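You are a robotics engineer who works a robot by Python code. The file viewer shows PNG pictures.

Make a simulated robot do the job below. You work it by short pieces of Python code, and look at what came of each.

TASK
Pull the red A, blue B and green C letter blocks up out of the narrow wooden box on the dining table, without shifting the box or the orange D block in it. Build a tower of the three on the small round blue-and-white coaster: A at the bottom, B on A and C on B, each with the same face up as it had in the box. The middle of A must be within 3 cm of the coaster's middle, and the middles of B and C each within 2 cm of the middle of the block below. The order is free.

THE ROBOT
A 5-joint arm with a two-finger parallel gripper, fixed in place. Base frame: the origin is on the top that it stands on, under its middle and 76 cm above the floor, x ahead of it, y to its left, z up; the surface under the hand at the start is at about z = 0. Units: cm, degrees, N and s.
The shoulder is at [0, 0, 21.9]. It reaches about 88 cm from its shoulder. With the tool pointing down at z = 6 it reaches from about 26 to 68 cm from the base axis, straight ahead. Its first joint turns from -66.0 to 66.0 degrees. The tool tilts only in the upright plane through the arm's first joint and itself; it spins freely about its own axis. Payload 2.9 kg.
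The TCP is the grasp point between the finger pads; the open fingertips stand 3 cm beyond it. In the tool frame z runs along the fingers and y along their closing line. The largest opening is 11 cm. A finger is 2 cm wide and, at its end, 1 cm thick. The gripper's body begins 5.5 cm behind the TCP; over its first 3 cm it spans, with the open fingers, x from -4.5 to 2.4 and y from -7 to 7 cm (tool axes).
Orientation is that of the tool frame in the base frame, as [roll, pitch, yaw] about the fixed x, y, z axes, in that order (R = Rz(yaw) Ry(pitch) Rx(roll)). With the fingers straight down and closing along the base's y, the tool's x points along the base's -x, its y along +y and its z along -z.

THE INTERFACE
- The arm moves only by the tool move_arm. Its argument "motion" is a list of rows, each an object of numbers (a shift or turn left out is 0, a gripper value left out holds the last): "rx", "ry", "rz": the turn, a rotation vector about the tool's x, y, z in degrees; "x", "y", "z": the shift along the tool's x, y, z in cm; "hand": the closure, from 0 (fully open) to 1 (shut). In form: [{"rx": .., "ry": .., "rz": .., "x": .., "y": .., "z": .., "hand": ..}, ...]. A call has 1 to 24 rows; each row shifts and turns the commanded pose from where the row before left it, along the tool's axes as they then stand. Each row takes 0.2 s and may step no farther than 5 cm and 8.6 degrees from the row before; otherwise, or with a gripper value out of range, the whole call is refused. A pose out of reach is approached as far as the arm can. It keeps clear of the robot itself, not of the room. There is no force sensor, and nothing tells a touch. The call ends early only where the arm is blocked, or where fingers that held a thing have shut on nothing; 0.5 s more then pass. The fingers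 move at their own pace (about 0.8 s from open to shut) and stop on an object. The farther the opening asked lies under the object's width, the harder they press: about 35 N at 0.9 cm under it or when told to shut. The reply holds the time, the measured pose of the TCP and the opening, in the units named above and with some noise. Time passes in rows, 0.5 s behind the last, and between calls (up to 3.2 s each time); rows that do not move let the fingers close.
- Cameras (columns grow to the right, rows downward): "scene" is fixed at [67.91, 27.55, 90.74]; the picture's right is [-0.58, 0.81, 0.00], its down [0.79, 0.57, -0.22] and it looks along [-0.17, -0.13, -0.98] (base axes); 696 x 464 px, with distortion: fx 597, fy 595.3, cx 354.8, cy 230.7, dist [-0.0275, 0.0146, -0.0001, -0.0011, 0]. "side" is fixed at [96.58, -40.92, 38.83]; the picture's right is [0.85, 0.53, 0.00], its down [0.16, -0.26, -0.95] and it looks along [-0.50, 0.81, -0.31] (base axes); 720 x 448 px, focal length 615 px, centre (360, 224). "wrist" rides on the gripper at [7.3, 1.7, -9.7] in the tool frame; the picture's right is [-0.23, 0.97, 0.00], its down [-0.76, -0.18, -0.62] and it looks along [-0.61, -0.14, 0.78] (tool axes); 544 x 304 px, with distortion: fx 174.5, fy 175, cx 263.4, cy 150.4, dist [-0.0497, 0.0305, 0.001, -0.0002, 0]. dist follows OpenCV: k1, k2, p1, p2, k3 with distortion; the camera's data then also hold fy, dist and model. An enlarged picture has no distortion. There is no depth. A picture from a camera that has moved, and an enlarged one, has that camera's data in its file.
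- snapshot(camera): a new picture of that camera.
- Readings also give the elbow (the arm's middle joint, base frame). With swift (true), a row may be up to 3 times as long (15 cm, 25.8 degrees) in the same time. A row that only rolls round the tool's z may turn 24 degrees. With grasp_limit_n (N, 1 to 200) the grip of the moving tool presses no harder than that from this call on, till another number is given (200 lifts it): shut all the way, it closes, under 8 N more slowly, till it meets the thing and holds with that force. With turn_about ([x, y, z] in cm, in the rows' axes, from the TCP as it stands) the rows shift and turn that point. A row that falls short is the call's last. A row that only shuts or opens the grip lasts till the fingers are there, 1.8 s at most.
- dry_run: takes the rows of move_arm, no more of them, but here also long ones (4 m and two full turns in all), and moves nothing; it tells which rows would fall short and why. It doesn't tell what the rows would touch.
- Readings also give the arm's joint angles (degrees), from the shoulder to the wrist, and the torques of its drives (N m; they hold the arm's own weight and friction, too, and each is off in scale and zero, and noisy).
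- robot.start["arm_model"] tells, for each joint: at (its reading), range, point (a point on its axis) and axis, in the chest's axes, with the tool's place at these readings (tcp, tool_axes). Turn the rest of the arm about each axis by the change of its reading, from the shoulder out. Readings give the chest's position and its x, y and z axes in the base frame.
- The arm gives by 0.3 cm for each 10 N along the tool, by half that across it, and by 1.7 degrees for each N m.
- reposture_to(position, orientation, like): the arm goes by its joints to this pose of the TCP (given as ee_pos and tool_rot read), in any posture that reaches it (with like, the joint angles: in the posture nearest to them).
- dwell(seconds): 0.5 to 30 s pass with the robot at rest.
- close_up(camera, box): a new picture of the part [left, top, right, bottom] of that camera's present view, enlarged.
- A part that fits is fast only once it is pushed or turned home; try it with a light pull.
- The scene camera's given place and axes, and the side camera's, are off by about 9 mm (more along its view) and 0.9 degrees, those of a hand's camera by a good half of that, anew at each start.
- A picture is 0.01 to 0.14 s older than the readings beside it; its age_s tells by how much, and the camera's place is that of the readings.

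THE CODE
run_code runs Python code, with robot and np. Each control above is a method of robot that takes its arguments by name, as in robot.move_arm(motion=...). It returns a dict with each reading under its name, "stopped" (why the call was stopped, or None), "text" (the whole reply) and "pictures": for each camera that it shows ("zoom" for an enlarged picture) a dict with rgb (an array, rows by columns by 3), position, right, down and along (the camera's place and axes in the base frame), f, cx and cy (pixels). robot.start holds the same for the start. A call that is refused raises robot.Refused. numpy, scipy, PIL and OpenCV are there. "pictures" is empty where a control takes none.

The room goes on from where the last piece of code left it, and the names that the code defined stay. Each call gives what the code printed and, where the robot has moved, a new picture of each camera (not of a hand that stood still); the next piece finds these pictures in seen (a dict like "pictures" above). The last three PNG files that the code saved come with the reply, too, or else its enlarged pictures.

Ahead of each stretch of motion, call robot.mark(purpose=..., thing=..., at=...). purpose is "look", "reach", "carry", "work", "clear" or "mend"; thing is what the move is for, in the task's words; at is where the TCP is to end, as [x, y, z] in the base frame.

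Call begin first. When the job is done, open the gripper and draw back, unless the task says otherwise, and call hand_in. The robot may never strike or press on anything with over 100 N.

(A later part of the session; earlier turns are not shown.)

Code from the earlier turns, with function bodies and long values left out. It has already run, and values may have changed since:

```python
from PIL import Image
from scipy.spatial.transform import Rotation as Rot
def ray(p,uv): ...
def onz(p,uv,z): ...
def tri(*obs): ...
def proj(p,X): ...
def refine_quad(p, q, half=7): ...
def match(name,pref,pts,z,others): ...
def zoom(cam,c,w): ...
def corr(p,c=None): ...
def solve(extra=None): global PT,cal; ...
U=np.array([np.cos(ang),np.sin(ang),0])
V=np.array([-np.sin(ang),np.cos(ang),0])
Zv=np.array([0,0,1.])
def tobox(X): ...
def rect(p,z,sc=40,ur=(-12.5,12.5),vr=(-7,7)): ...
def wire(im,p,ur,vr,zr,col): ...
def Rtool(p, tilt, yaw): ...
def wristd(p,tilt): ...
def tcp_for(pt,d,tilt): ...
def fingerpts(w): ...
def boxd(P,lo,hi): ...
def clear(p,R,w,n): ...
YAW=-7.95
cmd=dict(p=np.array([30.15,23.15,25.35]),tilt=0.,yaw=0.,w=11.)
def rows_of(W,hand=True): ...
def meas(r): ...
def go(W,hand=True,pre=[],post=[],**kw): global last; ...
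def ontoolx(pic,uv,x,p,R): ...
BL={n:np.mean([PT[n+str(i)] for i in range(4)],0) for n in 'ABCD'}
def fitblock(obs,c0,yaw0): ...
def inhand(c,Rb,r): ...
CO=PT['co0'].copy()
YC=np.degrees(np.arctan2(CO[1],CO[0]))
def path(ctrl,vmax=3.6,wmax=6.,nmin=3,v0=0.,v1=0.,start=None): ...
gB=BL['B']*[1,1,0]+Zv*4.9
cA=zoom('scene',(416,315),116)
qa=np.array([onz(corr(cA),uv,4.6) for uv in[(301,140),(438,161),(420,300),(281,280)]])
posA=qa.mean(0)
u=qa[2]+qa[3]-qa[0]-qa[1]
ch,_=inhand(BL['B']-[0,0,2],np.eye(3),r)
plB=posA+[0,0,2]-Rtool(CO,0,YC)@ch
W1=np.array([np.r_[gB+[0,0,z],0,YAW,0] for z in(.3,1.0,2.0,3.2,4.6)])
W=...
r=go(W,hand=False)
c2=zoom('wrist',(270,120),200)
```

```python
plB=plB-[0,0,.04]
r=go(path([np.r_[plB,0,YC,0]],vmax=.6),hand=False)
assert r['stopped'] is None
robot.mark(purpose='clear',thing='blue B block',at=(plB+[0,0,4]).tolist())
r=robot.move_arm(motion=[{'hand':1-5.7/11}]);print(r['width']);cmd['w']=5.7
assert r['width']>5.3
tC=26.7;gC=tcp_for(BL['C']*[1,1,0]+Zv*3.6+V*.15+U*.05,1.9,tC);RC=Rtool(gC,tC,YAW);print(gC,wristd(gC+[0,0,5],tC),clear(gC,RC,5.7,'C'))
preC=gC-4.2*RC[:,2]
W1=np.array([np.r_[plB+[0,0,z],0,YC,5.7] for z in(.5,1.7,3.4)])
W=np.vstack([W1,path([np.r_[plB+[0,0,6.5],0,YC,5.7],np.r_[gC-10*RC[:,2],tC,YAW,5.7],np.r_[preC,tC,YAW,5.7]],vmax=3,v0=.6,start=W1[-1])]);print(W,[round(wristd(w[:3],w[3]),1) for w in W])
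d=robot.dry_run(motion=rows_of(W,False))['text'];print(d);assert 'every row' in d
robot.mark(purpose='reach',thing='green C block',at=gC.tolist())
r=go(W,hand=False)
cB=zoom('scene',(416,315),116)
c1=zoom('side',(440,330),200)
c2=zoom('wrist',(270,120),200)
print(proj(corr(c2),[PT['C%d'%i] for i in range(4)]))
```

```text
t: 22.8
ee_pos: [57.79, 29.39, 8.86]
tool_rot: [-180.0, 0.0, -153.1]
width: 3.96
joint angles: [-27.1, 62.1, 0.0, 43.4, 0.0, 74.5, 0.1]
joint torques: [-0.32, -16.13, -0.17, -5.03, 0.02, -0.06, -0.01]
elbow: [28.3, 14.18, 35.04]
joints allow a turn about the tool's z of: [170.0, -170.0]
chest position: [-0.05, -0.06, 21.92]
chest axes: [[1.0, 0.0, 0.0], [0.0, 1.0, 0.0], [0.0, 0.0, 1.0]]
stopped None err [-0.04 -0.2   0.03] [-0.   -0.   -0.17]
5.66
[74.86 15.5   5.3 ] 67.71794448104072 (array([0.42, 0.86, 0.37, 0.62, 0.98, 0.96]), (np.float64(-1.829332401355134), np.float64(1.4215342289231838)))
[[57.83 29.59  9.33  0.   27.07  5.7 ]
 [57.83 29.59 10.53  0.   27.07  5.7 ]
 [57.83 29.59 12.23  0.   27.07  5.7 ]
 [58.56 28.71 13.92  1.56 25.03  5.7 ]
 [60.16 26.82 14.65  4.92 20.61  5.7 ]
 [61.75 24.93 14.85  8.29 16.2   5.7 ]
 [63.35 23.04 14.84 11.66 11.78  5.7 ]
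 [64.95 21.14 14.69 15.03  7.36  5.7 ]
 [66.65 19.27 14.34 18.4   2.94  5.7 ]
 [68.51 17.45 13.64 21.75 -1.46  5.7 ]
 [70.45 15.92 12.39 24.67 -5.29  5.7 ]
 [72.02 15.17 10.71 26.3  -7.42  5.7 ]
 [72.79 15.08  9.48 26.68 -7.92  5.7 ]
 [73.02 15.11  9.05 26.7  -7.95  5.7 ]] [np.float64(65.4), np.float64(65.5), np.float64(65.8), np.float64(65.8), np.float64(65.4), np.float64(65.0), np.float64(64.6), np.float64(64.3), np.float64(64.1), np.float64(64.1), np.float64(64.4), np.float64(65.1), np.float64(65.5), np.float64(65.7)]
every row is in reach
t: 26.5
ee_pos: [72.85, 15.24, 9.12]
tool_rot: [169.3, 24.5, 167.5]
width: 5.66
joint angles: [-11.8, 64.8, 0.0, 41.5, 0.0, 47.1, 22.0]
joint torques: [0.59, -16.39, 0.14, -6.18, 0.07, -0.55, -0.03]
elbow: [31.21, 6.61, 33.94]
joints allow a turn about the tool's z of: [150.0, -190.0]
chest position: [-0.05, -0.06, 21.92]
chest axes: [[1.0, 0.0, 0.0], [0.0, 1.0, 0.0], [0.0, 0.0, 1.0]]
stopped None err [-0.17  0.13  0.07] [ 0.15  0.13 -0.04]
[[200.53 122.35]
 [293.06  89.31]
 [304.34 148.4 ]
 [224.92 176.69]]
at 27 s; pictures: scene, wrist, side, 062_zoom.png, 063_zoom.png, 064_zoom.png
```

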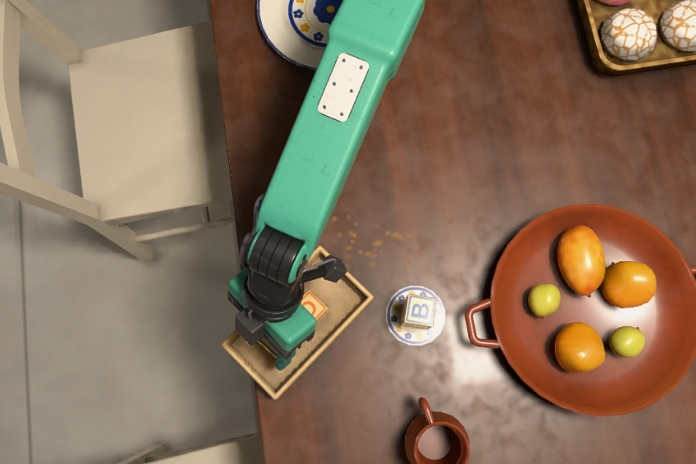

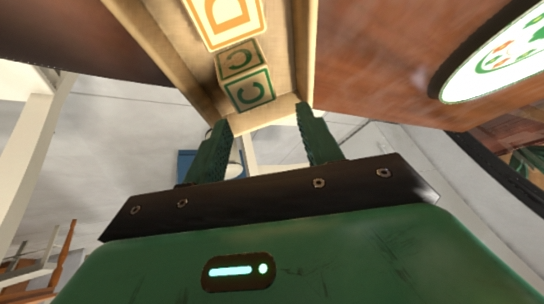

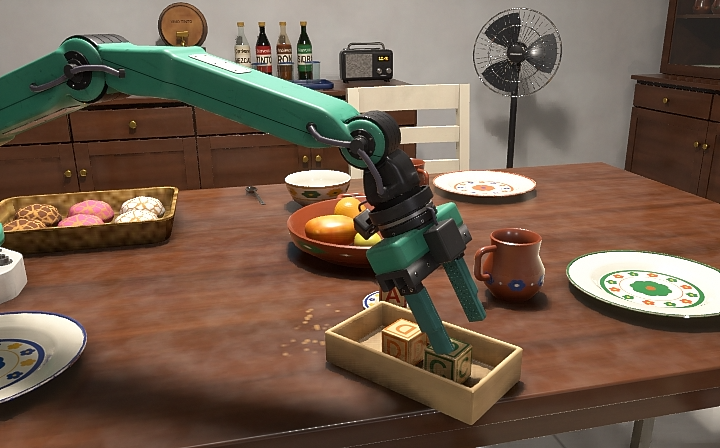

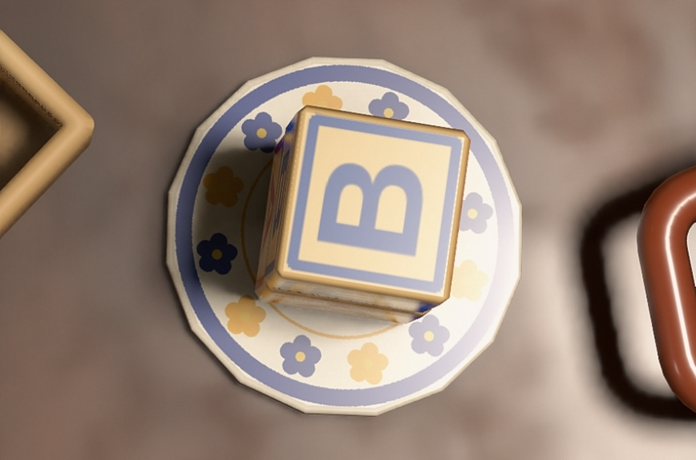

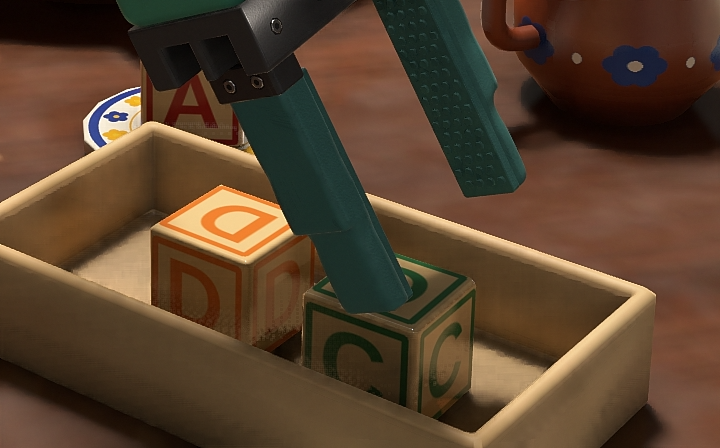

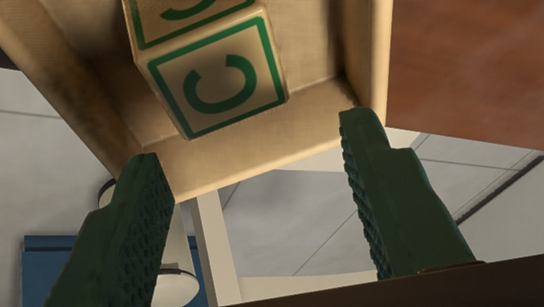

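```python
c,Rb=fitblock([(c2,0,(151,64)),(c2,1,(259,19)),(c2,2,(283,100)),(c2,3,(191,137)),(c1,2,(463,279)),(c1,3,(410,321)),(c1,0,(313,289))],BL['C']-[3,0,2],YAW);print(tobox(c))
q=np.array([onz(corr(c2),uv,4.57) for uv in[(151,64),(259,19),(283,100),(191,137)]]);print(tobox(q))
qb=np.array([onz(corr(cB),uv,8.6) for uv in[(314,119),(457,141),(438,287),(293,265)]]);posB=qb.mean(0);print(posB)
c1b=zoom('side',(430,355),220)
c3=zoom('scene',(295,325),240)
c2b=zoom('wrist',(255,80),200)
for k,p in enumerate((c1b,c3,c2b)):
    im=p['rgb'].copy();wire(im,p,(-9.9,9.9),(-5.4,5.4),(0,4),(0,255,255)) if k<2 else None
    d=tobox(BL['D']);wire(im,p,(d[0]-2,d[0]+2),(d[1]-2,d[1]+2),(.6,4.56),(0,255,255));Image.fromarray(im).save('k%d.png'%k)
```

```text
block [72.64 15.41  2.63 -0.93 -0.41 -6.05] res 1.4
[ 3.95 -0.53  2.63]
[[ 2.4  -2.17  4.57]
 [ 2.26  1.07  4.57]
 [ 5.56  1.24  4.57]
 [ 5.73 -2.13  4.57]]
[57.86 29.58  8.6 ]
at 27 s; pictures: k0.png, k1.png, k2.png
```

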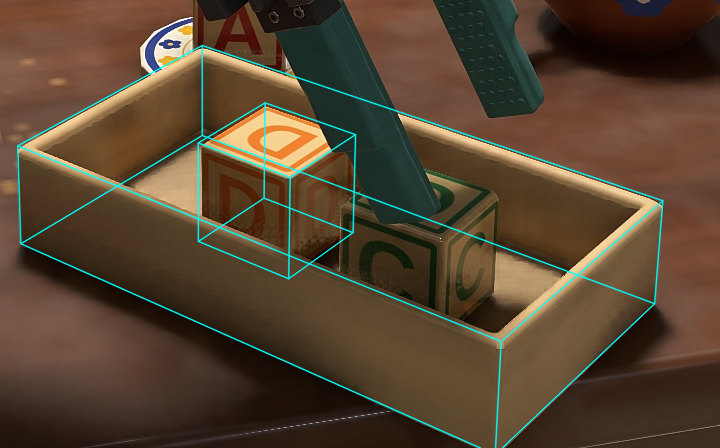

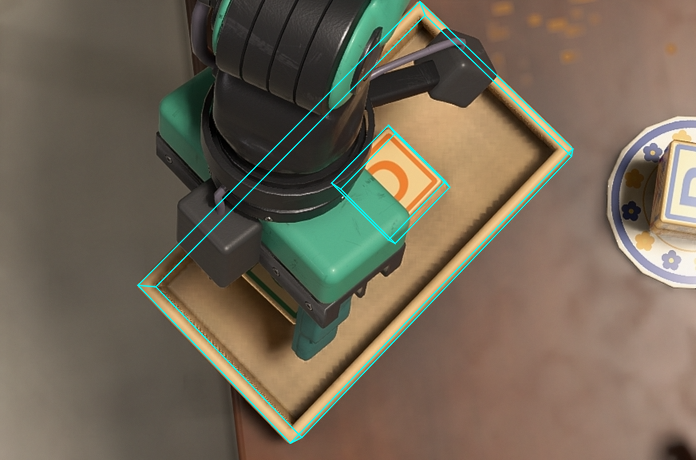

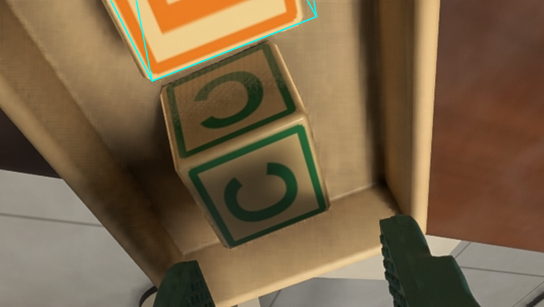

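```python
q2=np.array([onz(corr(c2b),uv,4.57) for uv in refine_quad(c2b,[(191,170),(301,125),(324,206),(232,244)],5)]);print(tobox(q2),tobox(q2.mean(0)));u=q2[2]+q2[3]-q2[0]-q2[1];v=q2[1]+q2[2]-q2[0]-q2[3];print(np.degrees([np.arctan2(u[1],u[0]),np.arctan2(-v[0],v[1])]))
print([tobox(onz(corr(c1),uv,4.57)) for uv in[(463,279),(410,321),(313,289)]])
BL['C']=np.array([72.66,15.43,4.57]);YCC=-5.9;RbC=Rot.from_euler('z',YCC,degrees=True).as_matrix()
def fingerpts(w):
    P=[]
    for s_ in(-1,1):
        for z in np.arange(3.1,-4.1,-.2):
            th=1.05 if z>0.35 else 1.6
            for x in np.linspace(-1,1,7):
                for y in(0,th/2,th):P.append([x,s_*(w/2+y),z])
    return np.array(P)
def clearC(p,R,w):
    a=clear(p,R,w,'C')[0];P=(p+fingerpts(w)@R.T-BL['C'])@RbC;h_=len(P)//2
    a[0]=boxd(P[:h_],[-2,-2,-4],[2,2,0]);a[1]=boxd(P[h_:],[-2,-2,-4],[2,2,0]);return a
for tC in(18.5,):
 for zc in(3.4,3.7):
  for dv in(0,.15,.3):
    pt=BL['C']*[1,1,0]+Zv*zc+V*dv;p=tcp_for(pt,1.9,tC);R=Rtool(p,tC,YCC)
    print(tC,zc,dv,p,round(wristd(p+[0,0,5],tC),2),np.min([clearC(p-s_*R[:,2],R,5.66) for s_ in np.arange(0,4,.4)],0))
```

```text
[[ 2.39 -2.2   4.57]
 [ 2.26  1.07  4.57]
 [ 5.56  1.2   4.57]
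 [ 5.7  -2.1   4.57]] [ 3.98 -0.51  4.57]
[-6.03 -5.69]
[array([5.49, 1.25, 4.57]), array([ 5.55, -1.91,  4.57]), array([ 2.25, -2.13,  4.57])]
Traceback (most recent call last):
  File "code23", line 19, in <module>
    print(tC,zc,dv,p,round(wristd(p+[0,0,5],tC),2),np.min([clearC(p-s_*R[:,2],R,5.66) for s_ in np.arange(0,4,.4)],0))
                                                           ~~~~~~^^^^^^^^^^^^^^^^^^^^
  File "code23", line 13, in clearC
    a=clear(p,R,w,'C')[0];P=(p+fingerpts(w)@R.T-BL['C'])@RbC;h_=len(P)//2
      ~~~~~^^^^^^^^^^^
  File "code10", line 24, in clear
    return np.array([boxd(P[:h],lo,hi),boxd(P[h:],lo,hi),boxd(P,[-10,-5.4,0],[10,-4.8,4]),boxd(P,[-10,4.8,0],[10,5.4,4]),min(boxd(P,[9.3,-5,0],[9.9,5,4]),boxd(P,[-9.9,-5,0],[-9.3,5,4])),P[:,2].min()-.6]),(P[P[:,2]<4.6][:,0].min()-c[0],P[P[:,2]<4.6][:,0].max()-c[0])
                                                                                                                                                                                                             ~~~~~~~~~~~~~~~~~~~~~~^^
ValueError: zero-size array to reduction operation minimum which has no identity
at 27 s; pictures: none, as the robot has not moved
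```

```python
def clearC(p,R,w):
    F=p+fingerpts(w)@R.T;P=(F-BL['C'])@RbC;h_=len(P)//2;B_=tobox(F)
    return np.array([boxd(P[:h_],[-2,-2,-4],[2,2,0]),boxd(P[h_:],[-2,-2,-4],[2,2,0]),boxd(B_,[-10,-5.4,0],[10,-4.8,4]),boxd(B_,[-10,4.8,0],[10,5.4,4]),B_[:,2].min()-.6])
for tC in(18.5,):
 for zc in(3.4,3.7,3.9):
  for dv in(0,.15,.3):
    pt=BL['C']*[1,1,0]+Zv*zc+V*dv;p=tcp_for(pt,1.9,tC);R=Rtool(p,tC,YCC)
    print(tC,zc,dv,p,round(wristd(p+[0,0,5],tC),2),np.min([clearC(p-s_*R[:,2],R,5.66) for s_ in np.arange(0,4,.4)],0))
print(clearC(*meas(r),5.66))
```

```text
18.5 3.4 0 [72.07 15.3   5.2 ] 67.7 [0.67 0.72 0.16 1.32 0.96]
18.5 3.4 0.15 [72.09 15.45  5.2 ] 67.75 [0.52 0.87 0.16 1.17 0.96]
18.5 3.4 0.3 [72.11 15.6   5.2 ] 67.8 [0.37 1.02 0.16 1.02 0.96]
18.5 3.7 0 [72.07 15.3   5.5 ] 67.73 [0.67 0.75 0.32 1.32 1.26]
18.5 3.7 0.15 [72.09 15.45  5.5 ] 67.79 [0.52 0.9  0.46 1.17 1.26]
18.5 3.7 0.3 [72.11 15.6   5.5 ] 67.84 [0.37 1.05 0.46 1.02 1.26]
18.5 3.9 0 [72.07 15.3   5.7 ] 67.76 [0.67 0.77 0.35 1.32 1.46]
18.5 3.9 0.15 [72.09 15.45  5.7 ] 67.81 [0.52 0.92 0.5  1.17 1.46]
18.5 3.9 0.3 [72.11 15.6   5.7 ] 67.86 [0.37 1.07 0.64 1.02 1.46]
[0.98 2.17 1.54 2.81 4.68]
at 27 s; pictures: none, as the robot has not moved
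```

```python
tC=18.5;gC=tcp_for(BL['C']*[1,1,0]+Zv*3.8+V*.13,1.9,tC);RC=Rtool(gC,tC,YCC)
W=path([np.r_[gC-3.3*RC[:,2],tC,YCC,5.7],np.r_[gC,tC,YCC,5.7]],vmax=1.1,wmax=3)
print(W);cl=np.array([clearC(w[:3],Rtool(w[:3],w[3],w[4]),5.66) for w in W]);print(cl);assert cl.min()>.4
robot.mark(purpose='reach',thing='green C block',at=gC.tolist())
r=go(W,hand=False)
c1=zoom('side',(440,350),170)
c2=zoom('wrist',(270,120),200)
```

```text
[[72.81 15.13  9.   25.8  -7.73  5.7 ]
 [72.23 15.17  8.72 23.12 -7.05  5.7 ]
 [71.79 15.25  7.96 20.39 -6.37  5.7 ]
 [71.77 15.34  6.91 18.95 -6.01  5.7 ]
 [71.99 15.41  5.92 18.52 -5.91  5.7 ]
 [72.09 15.43  5.6  18.5  -5.9   5.7 ]]
[[0.98 1.97 1.38 2.73 4.59]
 [0.85 1.62 1.13 2.43 4.36]
 [0.7  1.04 0.59 1.81 3.67]
 [0.65 0.9  0.48 1.32 2.66]
 [0.57 0.89 0.46 1.22 1.68]
 [0.54 0.89 0.46 1.19 1.36]]
t: 28.1
ee_pos: [71.96, 15.47, 5.59]
tool_rot: [173.9, 17.4, 172.4]
width: 5.66
joint angles: [-12.1, 73.5, 0.0, 28.3, 0.0, 59.9, 18.8]
joint torques: [0.35, -16.74, -0.04, -6.09, 0.03, -0.43, 0.01]
elbow: [32.82, 7.2, 28.73]
joints allow a turn about the tool's z of: [150.0, -190.0]
chest position: [-0.05, -0.06, 21.92]
chest axes: [[1.0, 0.0, 0.0], [0.0, 1.0, 0.0], [0.0, 0.0, 1.0]]
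stopped None err [-0.13  0.04 -0.01] [-0.07  0.08  0.14]
at 28 s; pictures: scene, wrist, side, 070_zoom.png, 071_zoom.png
```

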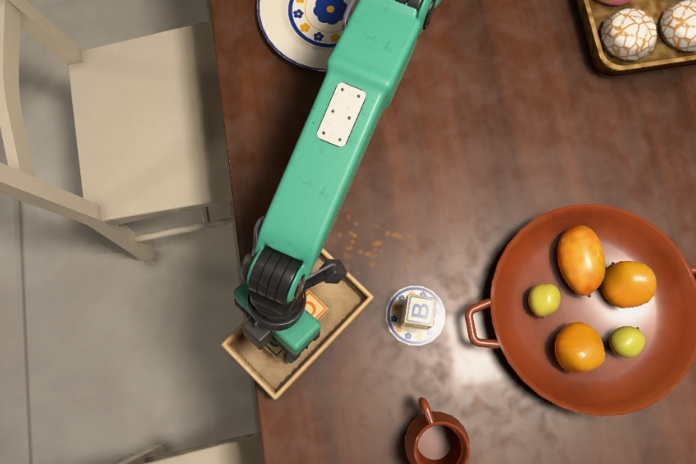

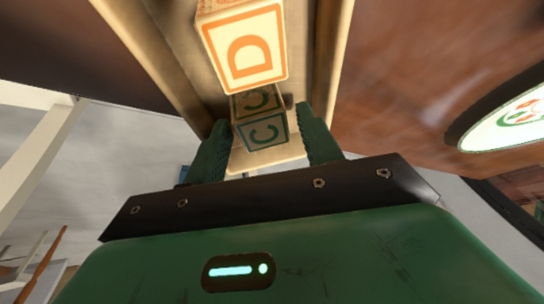

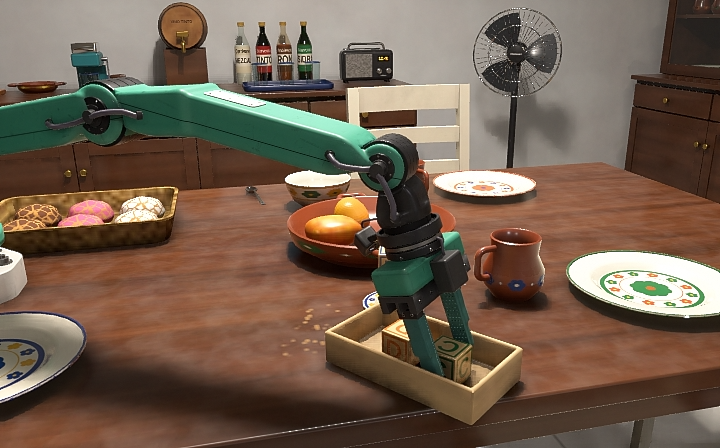

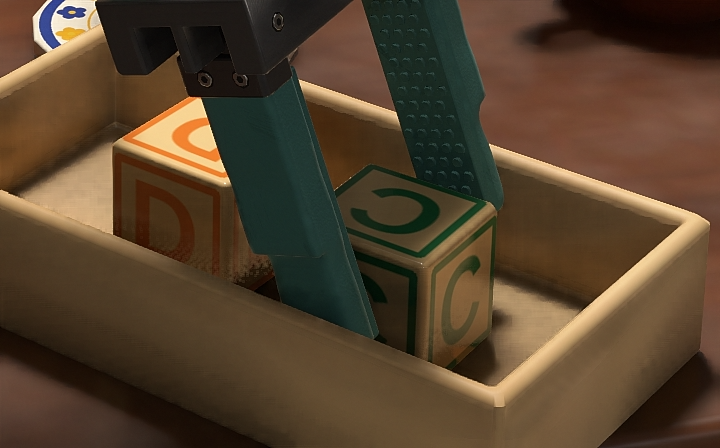

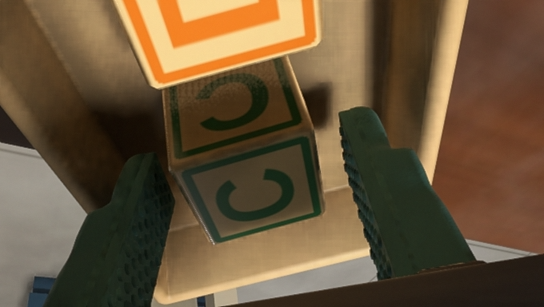

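```python
r=robot.move_arm(motion=[{'hand':1.0}],grasp_limit_n=15);print(r['text'])
cB2=zoom('scene',(416,315),116)
c1=zoom('side',(440,350),170)
c2=zoom('wrist',(270,120),200)
```

```text
t: 29.8
ee_pos: [71.98, 15.42, 5.64]
tool_rot: [173.9, 17.4, 172.4]
width: 3.92
joint angles: [-12.1, 73.4, 0.0, 28.3, 0.0, 59.8, 18.7]
joint torques: [0.17, -16.77, -0.11, -5.93, 0.03, -0.27, -0.02]
elbow: [32.82, 7.2, 28.73]
joints allow a turn about the tool's z of: [150.0, -190.0]
chest position: [-0.05, -0.06, 21.92]
chest axes: [[1.0, 0.0, 0.0], [0.0, 1.0, 0.0], [0.0, 0.0, 1.0]]
at 30 s; pictures: scene, wrist, side, 074_zoom.png, 075_zoom.png, 076_zoom.png
```

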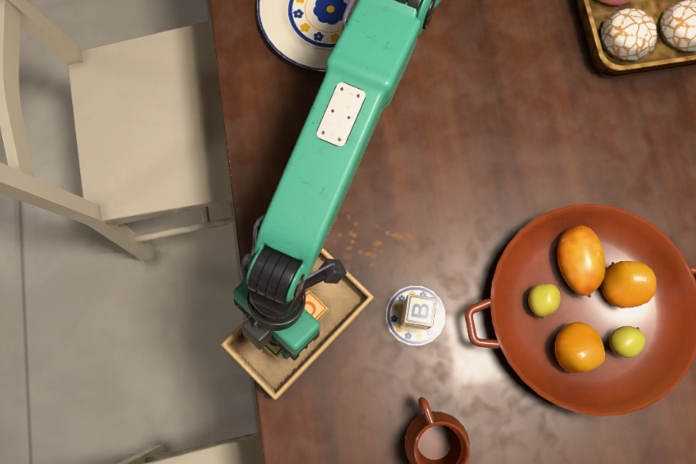

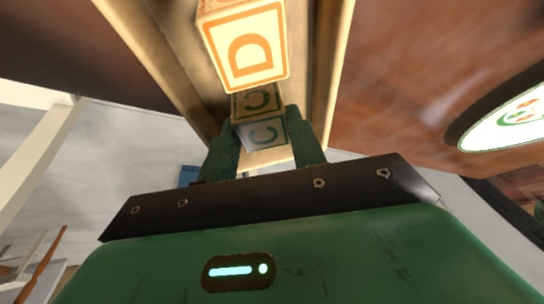

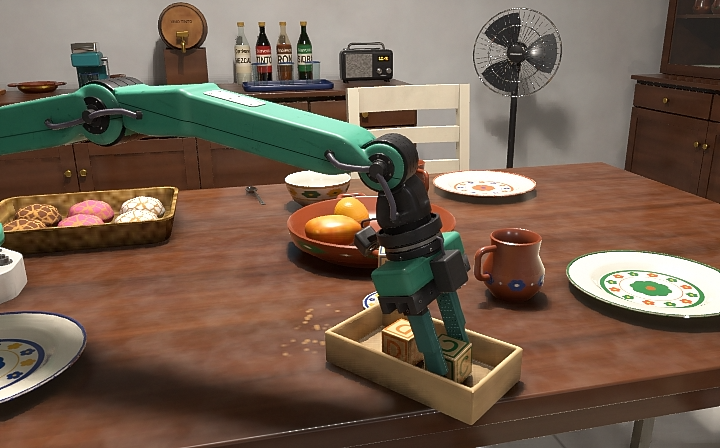

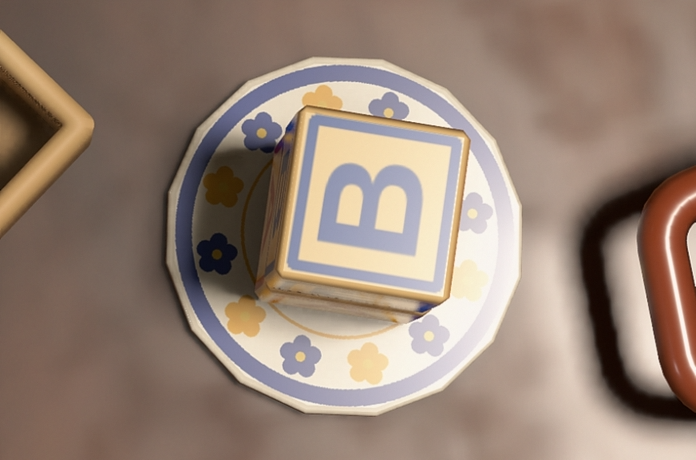

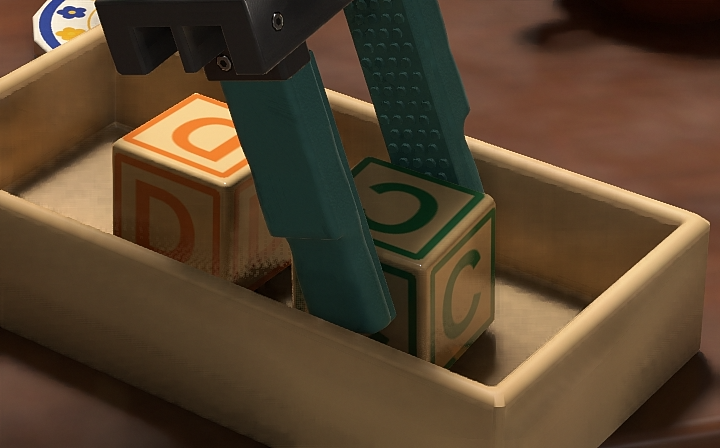

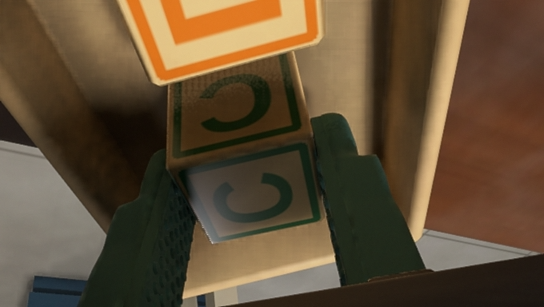

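```python
c,Rb=fitblock([(c2,0,(184,171)),(c2,1,(302,146)),(c2,2,(317,219)),(c2,3,(216,239)),(c1,1,(371,160)),(c1,2,(481,196)),(c1,3,(417,255))],BL['C']-[0,0,2],YCC)
ch,tl=inhand(c,Rb,r);ch[1]=0;assert 15<tl<20
plC=posB+[0,0,2]-Rtool(CO,tl,YC)@ch;print(plC)
W1=np.array([np.r_[gC+[0,0,z],tC,YCC,0] for z in(.3,1.1,2.3,3.9)])
W=np.vstack([W1,path([np.r_[gC+[-.3,0,10.5],tC,YCC,0],np.r_[plC+[0,0,6],tl,YC,0],np.r_[plC+[0,0,1.0],tl,YC,0]],vmax=3,v0=.6,start=W1[-1])]);print(W)
d=robot.dry_run(motion=rows_of(W,False))['text'];print(d);assert 'every row' in d
robot.mark(purpose='carry',thing='green C block',at=plC.tolist())
r=go(W,hand=False)
c1=zoom('side',(394,258),170)
c2=zoom('wrist',(270,120),200)
```

```text
block [72.62 15.67  2.74  3.87  0.26 -6.31] res 4.5
in hand [0.29 0.02 2.97] [-0.3   0.03 -0.95] tilt 17.71798260842138 roll 1.9444783649495843
[57.3  29.29 13.51]
[[72.09 15.43  5.9  18.5  -5.9   0.  ]
 [72.09 15.43  6.7  18.5  -5.9   0.  ]
 [72.09 15.43  7.9  18.5  -5.9   0.  ]
 [72.09 15.43  9.5  18.5  -5.9   0.  ]
 [71.77 15.64 11.66 18.49 -5.4   0.  ]
 [70.69 16.59 14.07 18.43 -3.15  0.  ]
 [69.05 18.1  15.81 18.35  0.44  0.  ]
 [67.16 19.88 16.93 18.25  4.67  0.  ]
 [65.17 21.76 17.65 18.14  9.17  0.  ]
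 [63.15 23.7  18.09 18.03 13.77  0.  ]
 [61.1  25.65 18.24 17.92 18.42  0.  ]
 [59.08 27.58 17.83 17.81 23.02  0.  ]
 [57.66 28.95 16.41 17.74 26.26  0.  ]
 [57.32 29.27 15.01 17.72 27.03  0.  ]
 [57.3  29.29 14.51 17.72 27.07  0.  ]]
every row is in reach
t: 33.3
ee_pos: [57.2, 29.3, 14.4]
tool_rot: [-179.9, 17.6, -152.9]
width: 3.92
joint angles: [-27.1, 44.0, 0.0, 69.2, 0.0, 49.2, 0.0]
joint torques: [-0.14, -14.13, -0.21, -5.43, 0.02, -0.41, 0.0]
elbow: [22.92, 11.98, 44.16]
joints allow a turn about the tool's z of: [170.0, -170.0]
chest position: [-0.05, -0.06, 21.92]
chest axes: [[1.0, 0.0, 0.0], [0.0, 1.0, 0.0], [0.0, 0.0, 1.0]]
stopped None err [-0.1   0.01 -0.11] [-0.14  0.06 -0.  ]
at 33 s; pictures: scene, wrist, side, 080_zoom.png, 081_zoom.png
```

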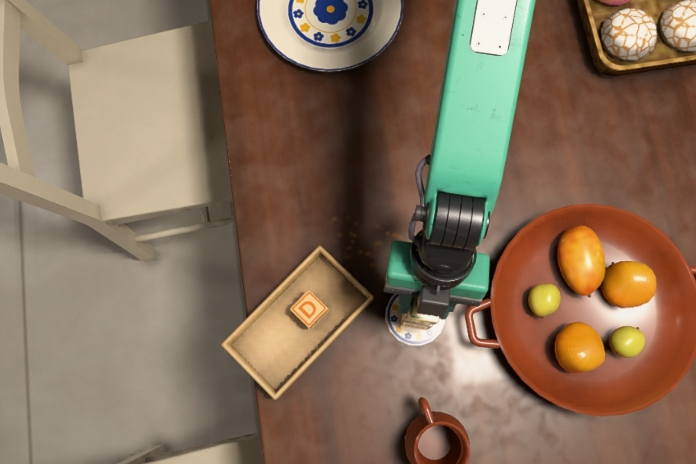

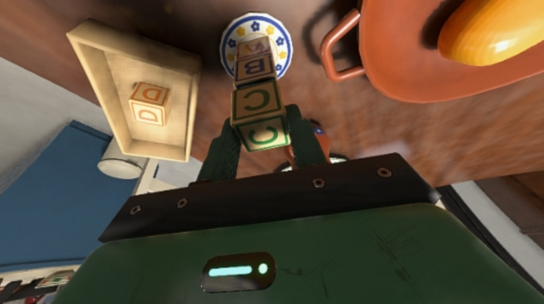

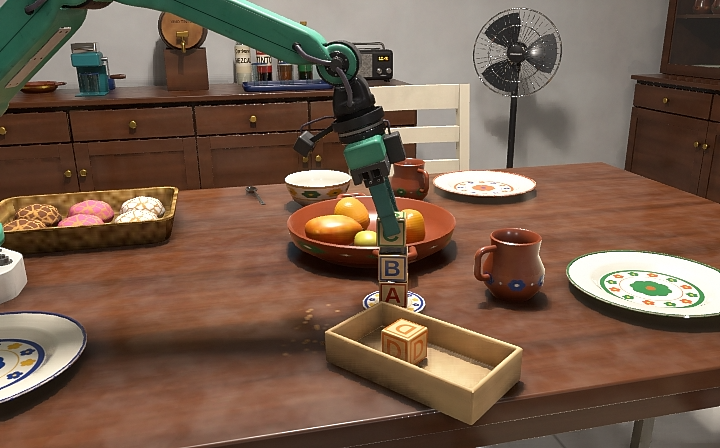

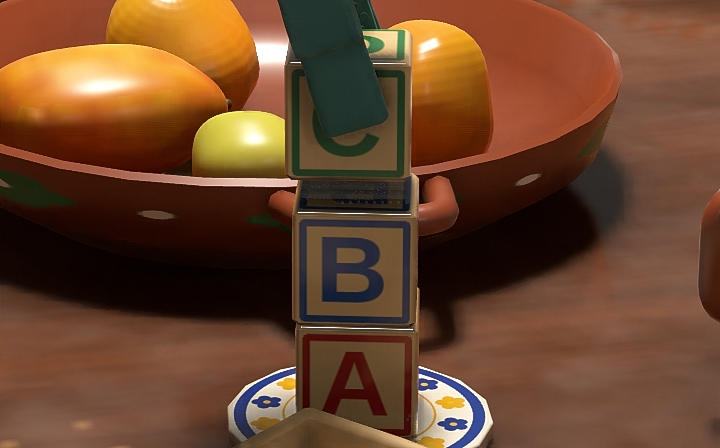

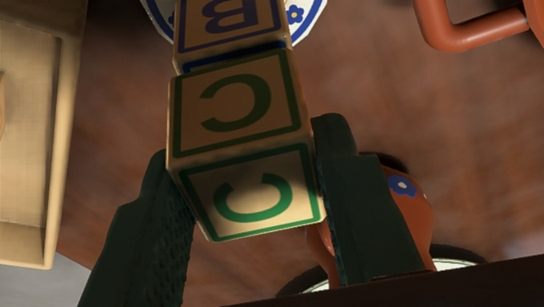

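```python
er=np.array([np.cos(np.radians(YC)),np.sin(np.radians(YC)),0]);plC2=plC+er*.2
robot.mark(purpose='carry',thing='green C block',at=plC2.tolist())
r=go(path([np.r_[plC2,tl,YC,0]],vmax=.6),hand=False)
assert r['stopped'] is None
end=plC2-er*11+[0,0,13]
robot.mark(purpose='clear',thing='green C block',at=end.tolist())
r=robot.move_arm(motion=[{'hand':1-6.5/11}]);print(r['width']);cmd['w']=6.5
assert r['width']>5.5
r=go(path([np.r_[plC2-8*cmd['R'][:,2],tl,YC,11],np.r_[end,tl,YC,11]],vmax=3))
f1=zoom('side',(394,265),170)
f2=zoom('scene',(416,315),116)
f3=robot.close_up(camera='scene',box=[210,235,390,410])['pictures']['zoom']
```

```text
t: 34.2
ee_pos: [57.39, 29.41, 13.6]
tool_rot: [-179.9, 17.6, -152.9]
width: 3.92
joint angles: [-27.1, 45.0, 0.0, 68.9, 0.0, 48.4, 0.0]
joint torques: [0.16, -13.88, 0.04, -5.78, 0.0, -0.4, 0.09]
elbow: [23.31, 11.61, 43.66]
joints allow a turn about the tool's z of: [170.0, -170.0]
chest position: [-0.05, -0.06, 21.92]
chest axes: [[1.0, 0.0, 0.0], [0.0, 1.0, 0.0], [0.0, 0.0, 1.0]]
stopped None err [-0.09  0.03  0.09] [-0.14  0.06 -0.  ]
6.55
t: 36.8
ee_pos: [47.67, 24.46, 26.3]
tool_rot: [-180.0, 17.9, -152.9]
width: 10.94
joint angles: [-27.2, 19.5, 0.0, 87.9, 0.0, 54.6, 0.1]
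joint torques: [0.25, -11.32, -0.14, -5.68, 0.01, -0.22, 0.06]
elbow: [12.27, 6.81, 52.87]
joints allow a turn about the tool's z of: [170.0, -170.0]
chest position: [-0.05, -0.06, 21.92]
chest axes: [[1.0, 0.0, 0.0], [0.0, 1.0, 0.0], [0.0, 0.0, 1.0]]
stopped None err [-0.01  0.09 -0.21] [ 0.08 -0.16  0.03]
at 37 s; pictures: scene, wrist, side, 086_zoom.png, 087_zoom.png, 088_zoom.png
```

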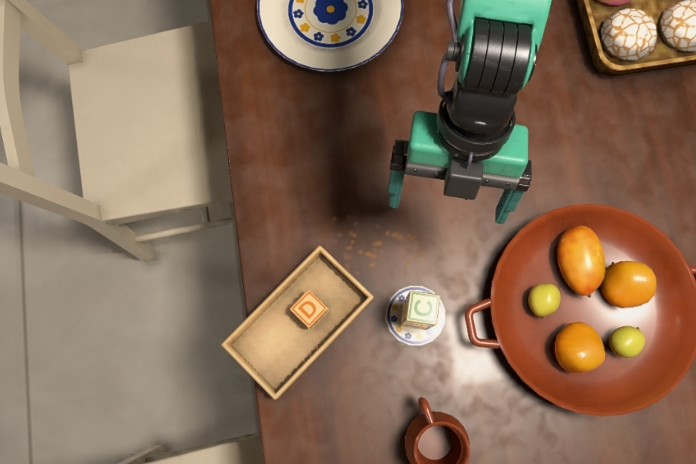

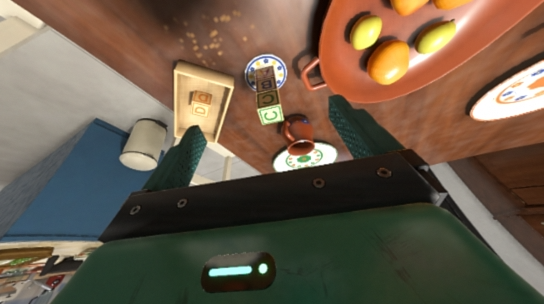

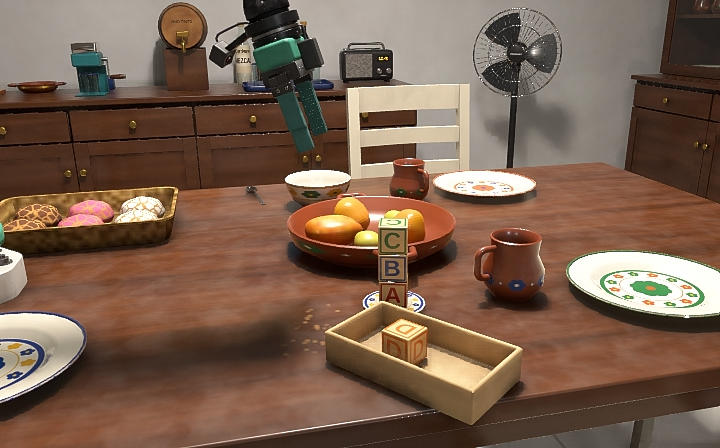

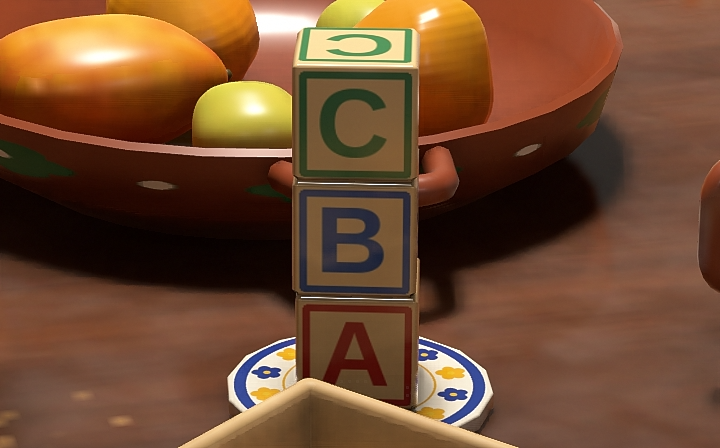

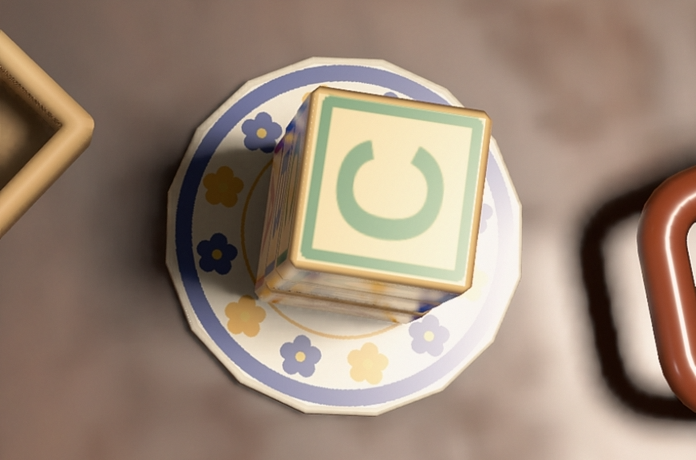

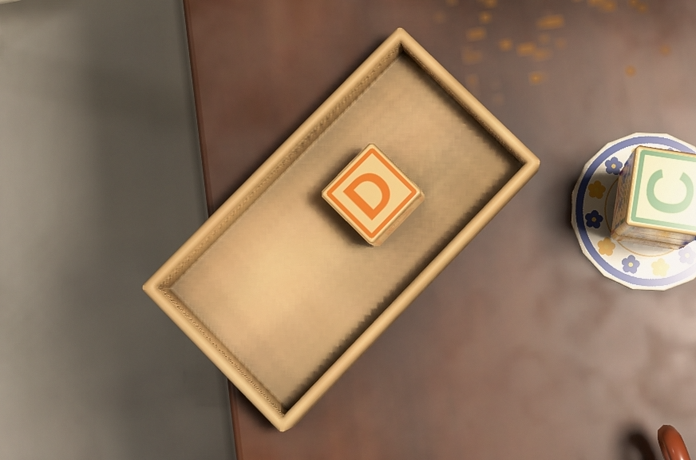

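```python
posC=np.mean([onz(corr(f2),uv,12.6) for uv in[(328,100),(477,123),(459,276),(306,253)]],0)
print([round(float(np.linalg.norm((a-b)[:2])),2) for a,b in((posA,CO),(posB,posA),(posC,posB))])
```

```text
[0.07, 0.1, 0.02]
at 37 s; pictures: none, as the robot has not moved
```

Request:
hand_in()

```text
Handed in.
```

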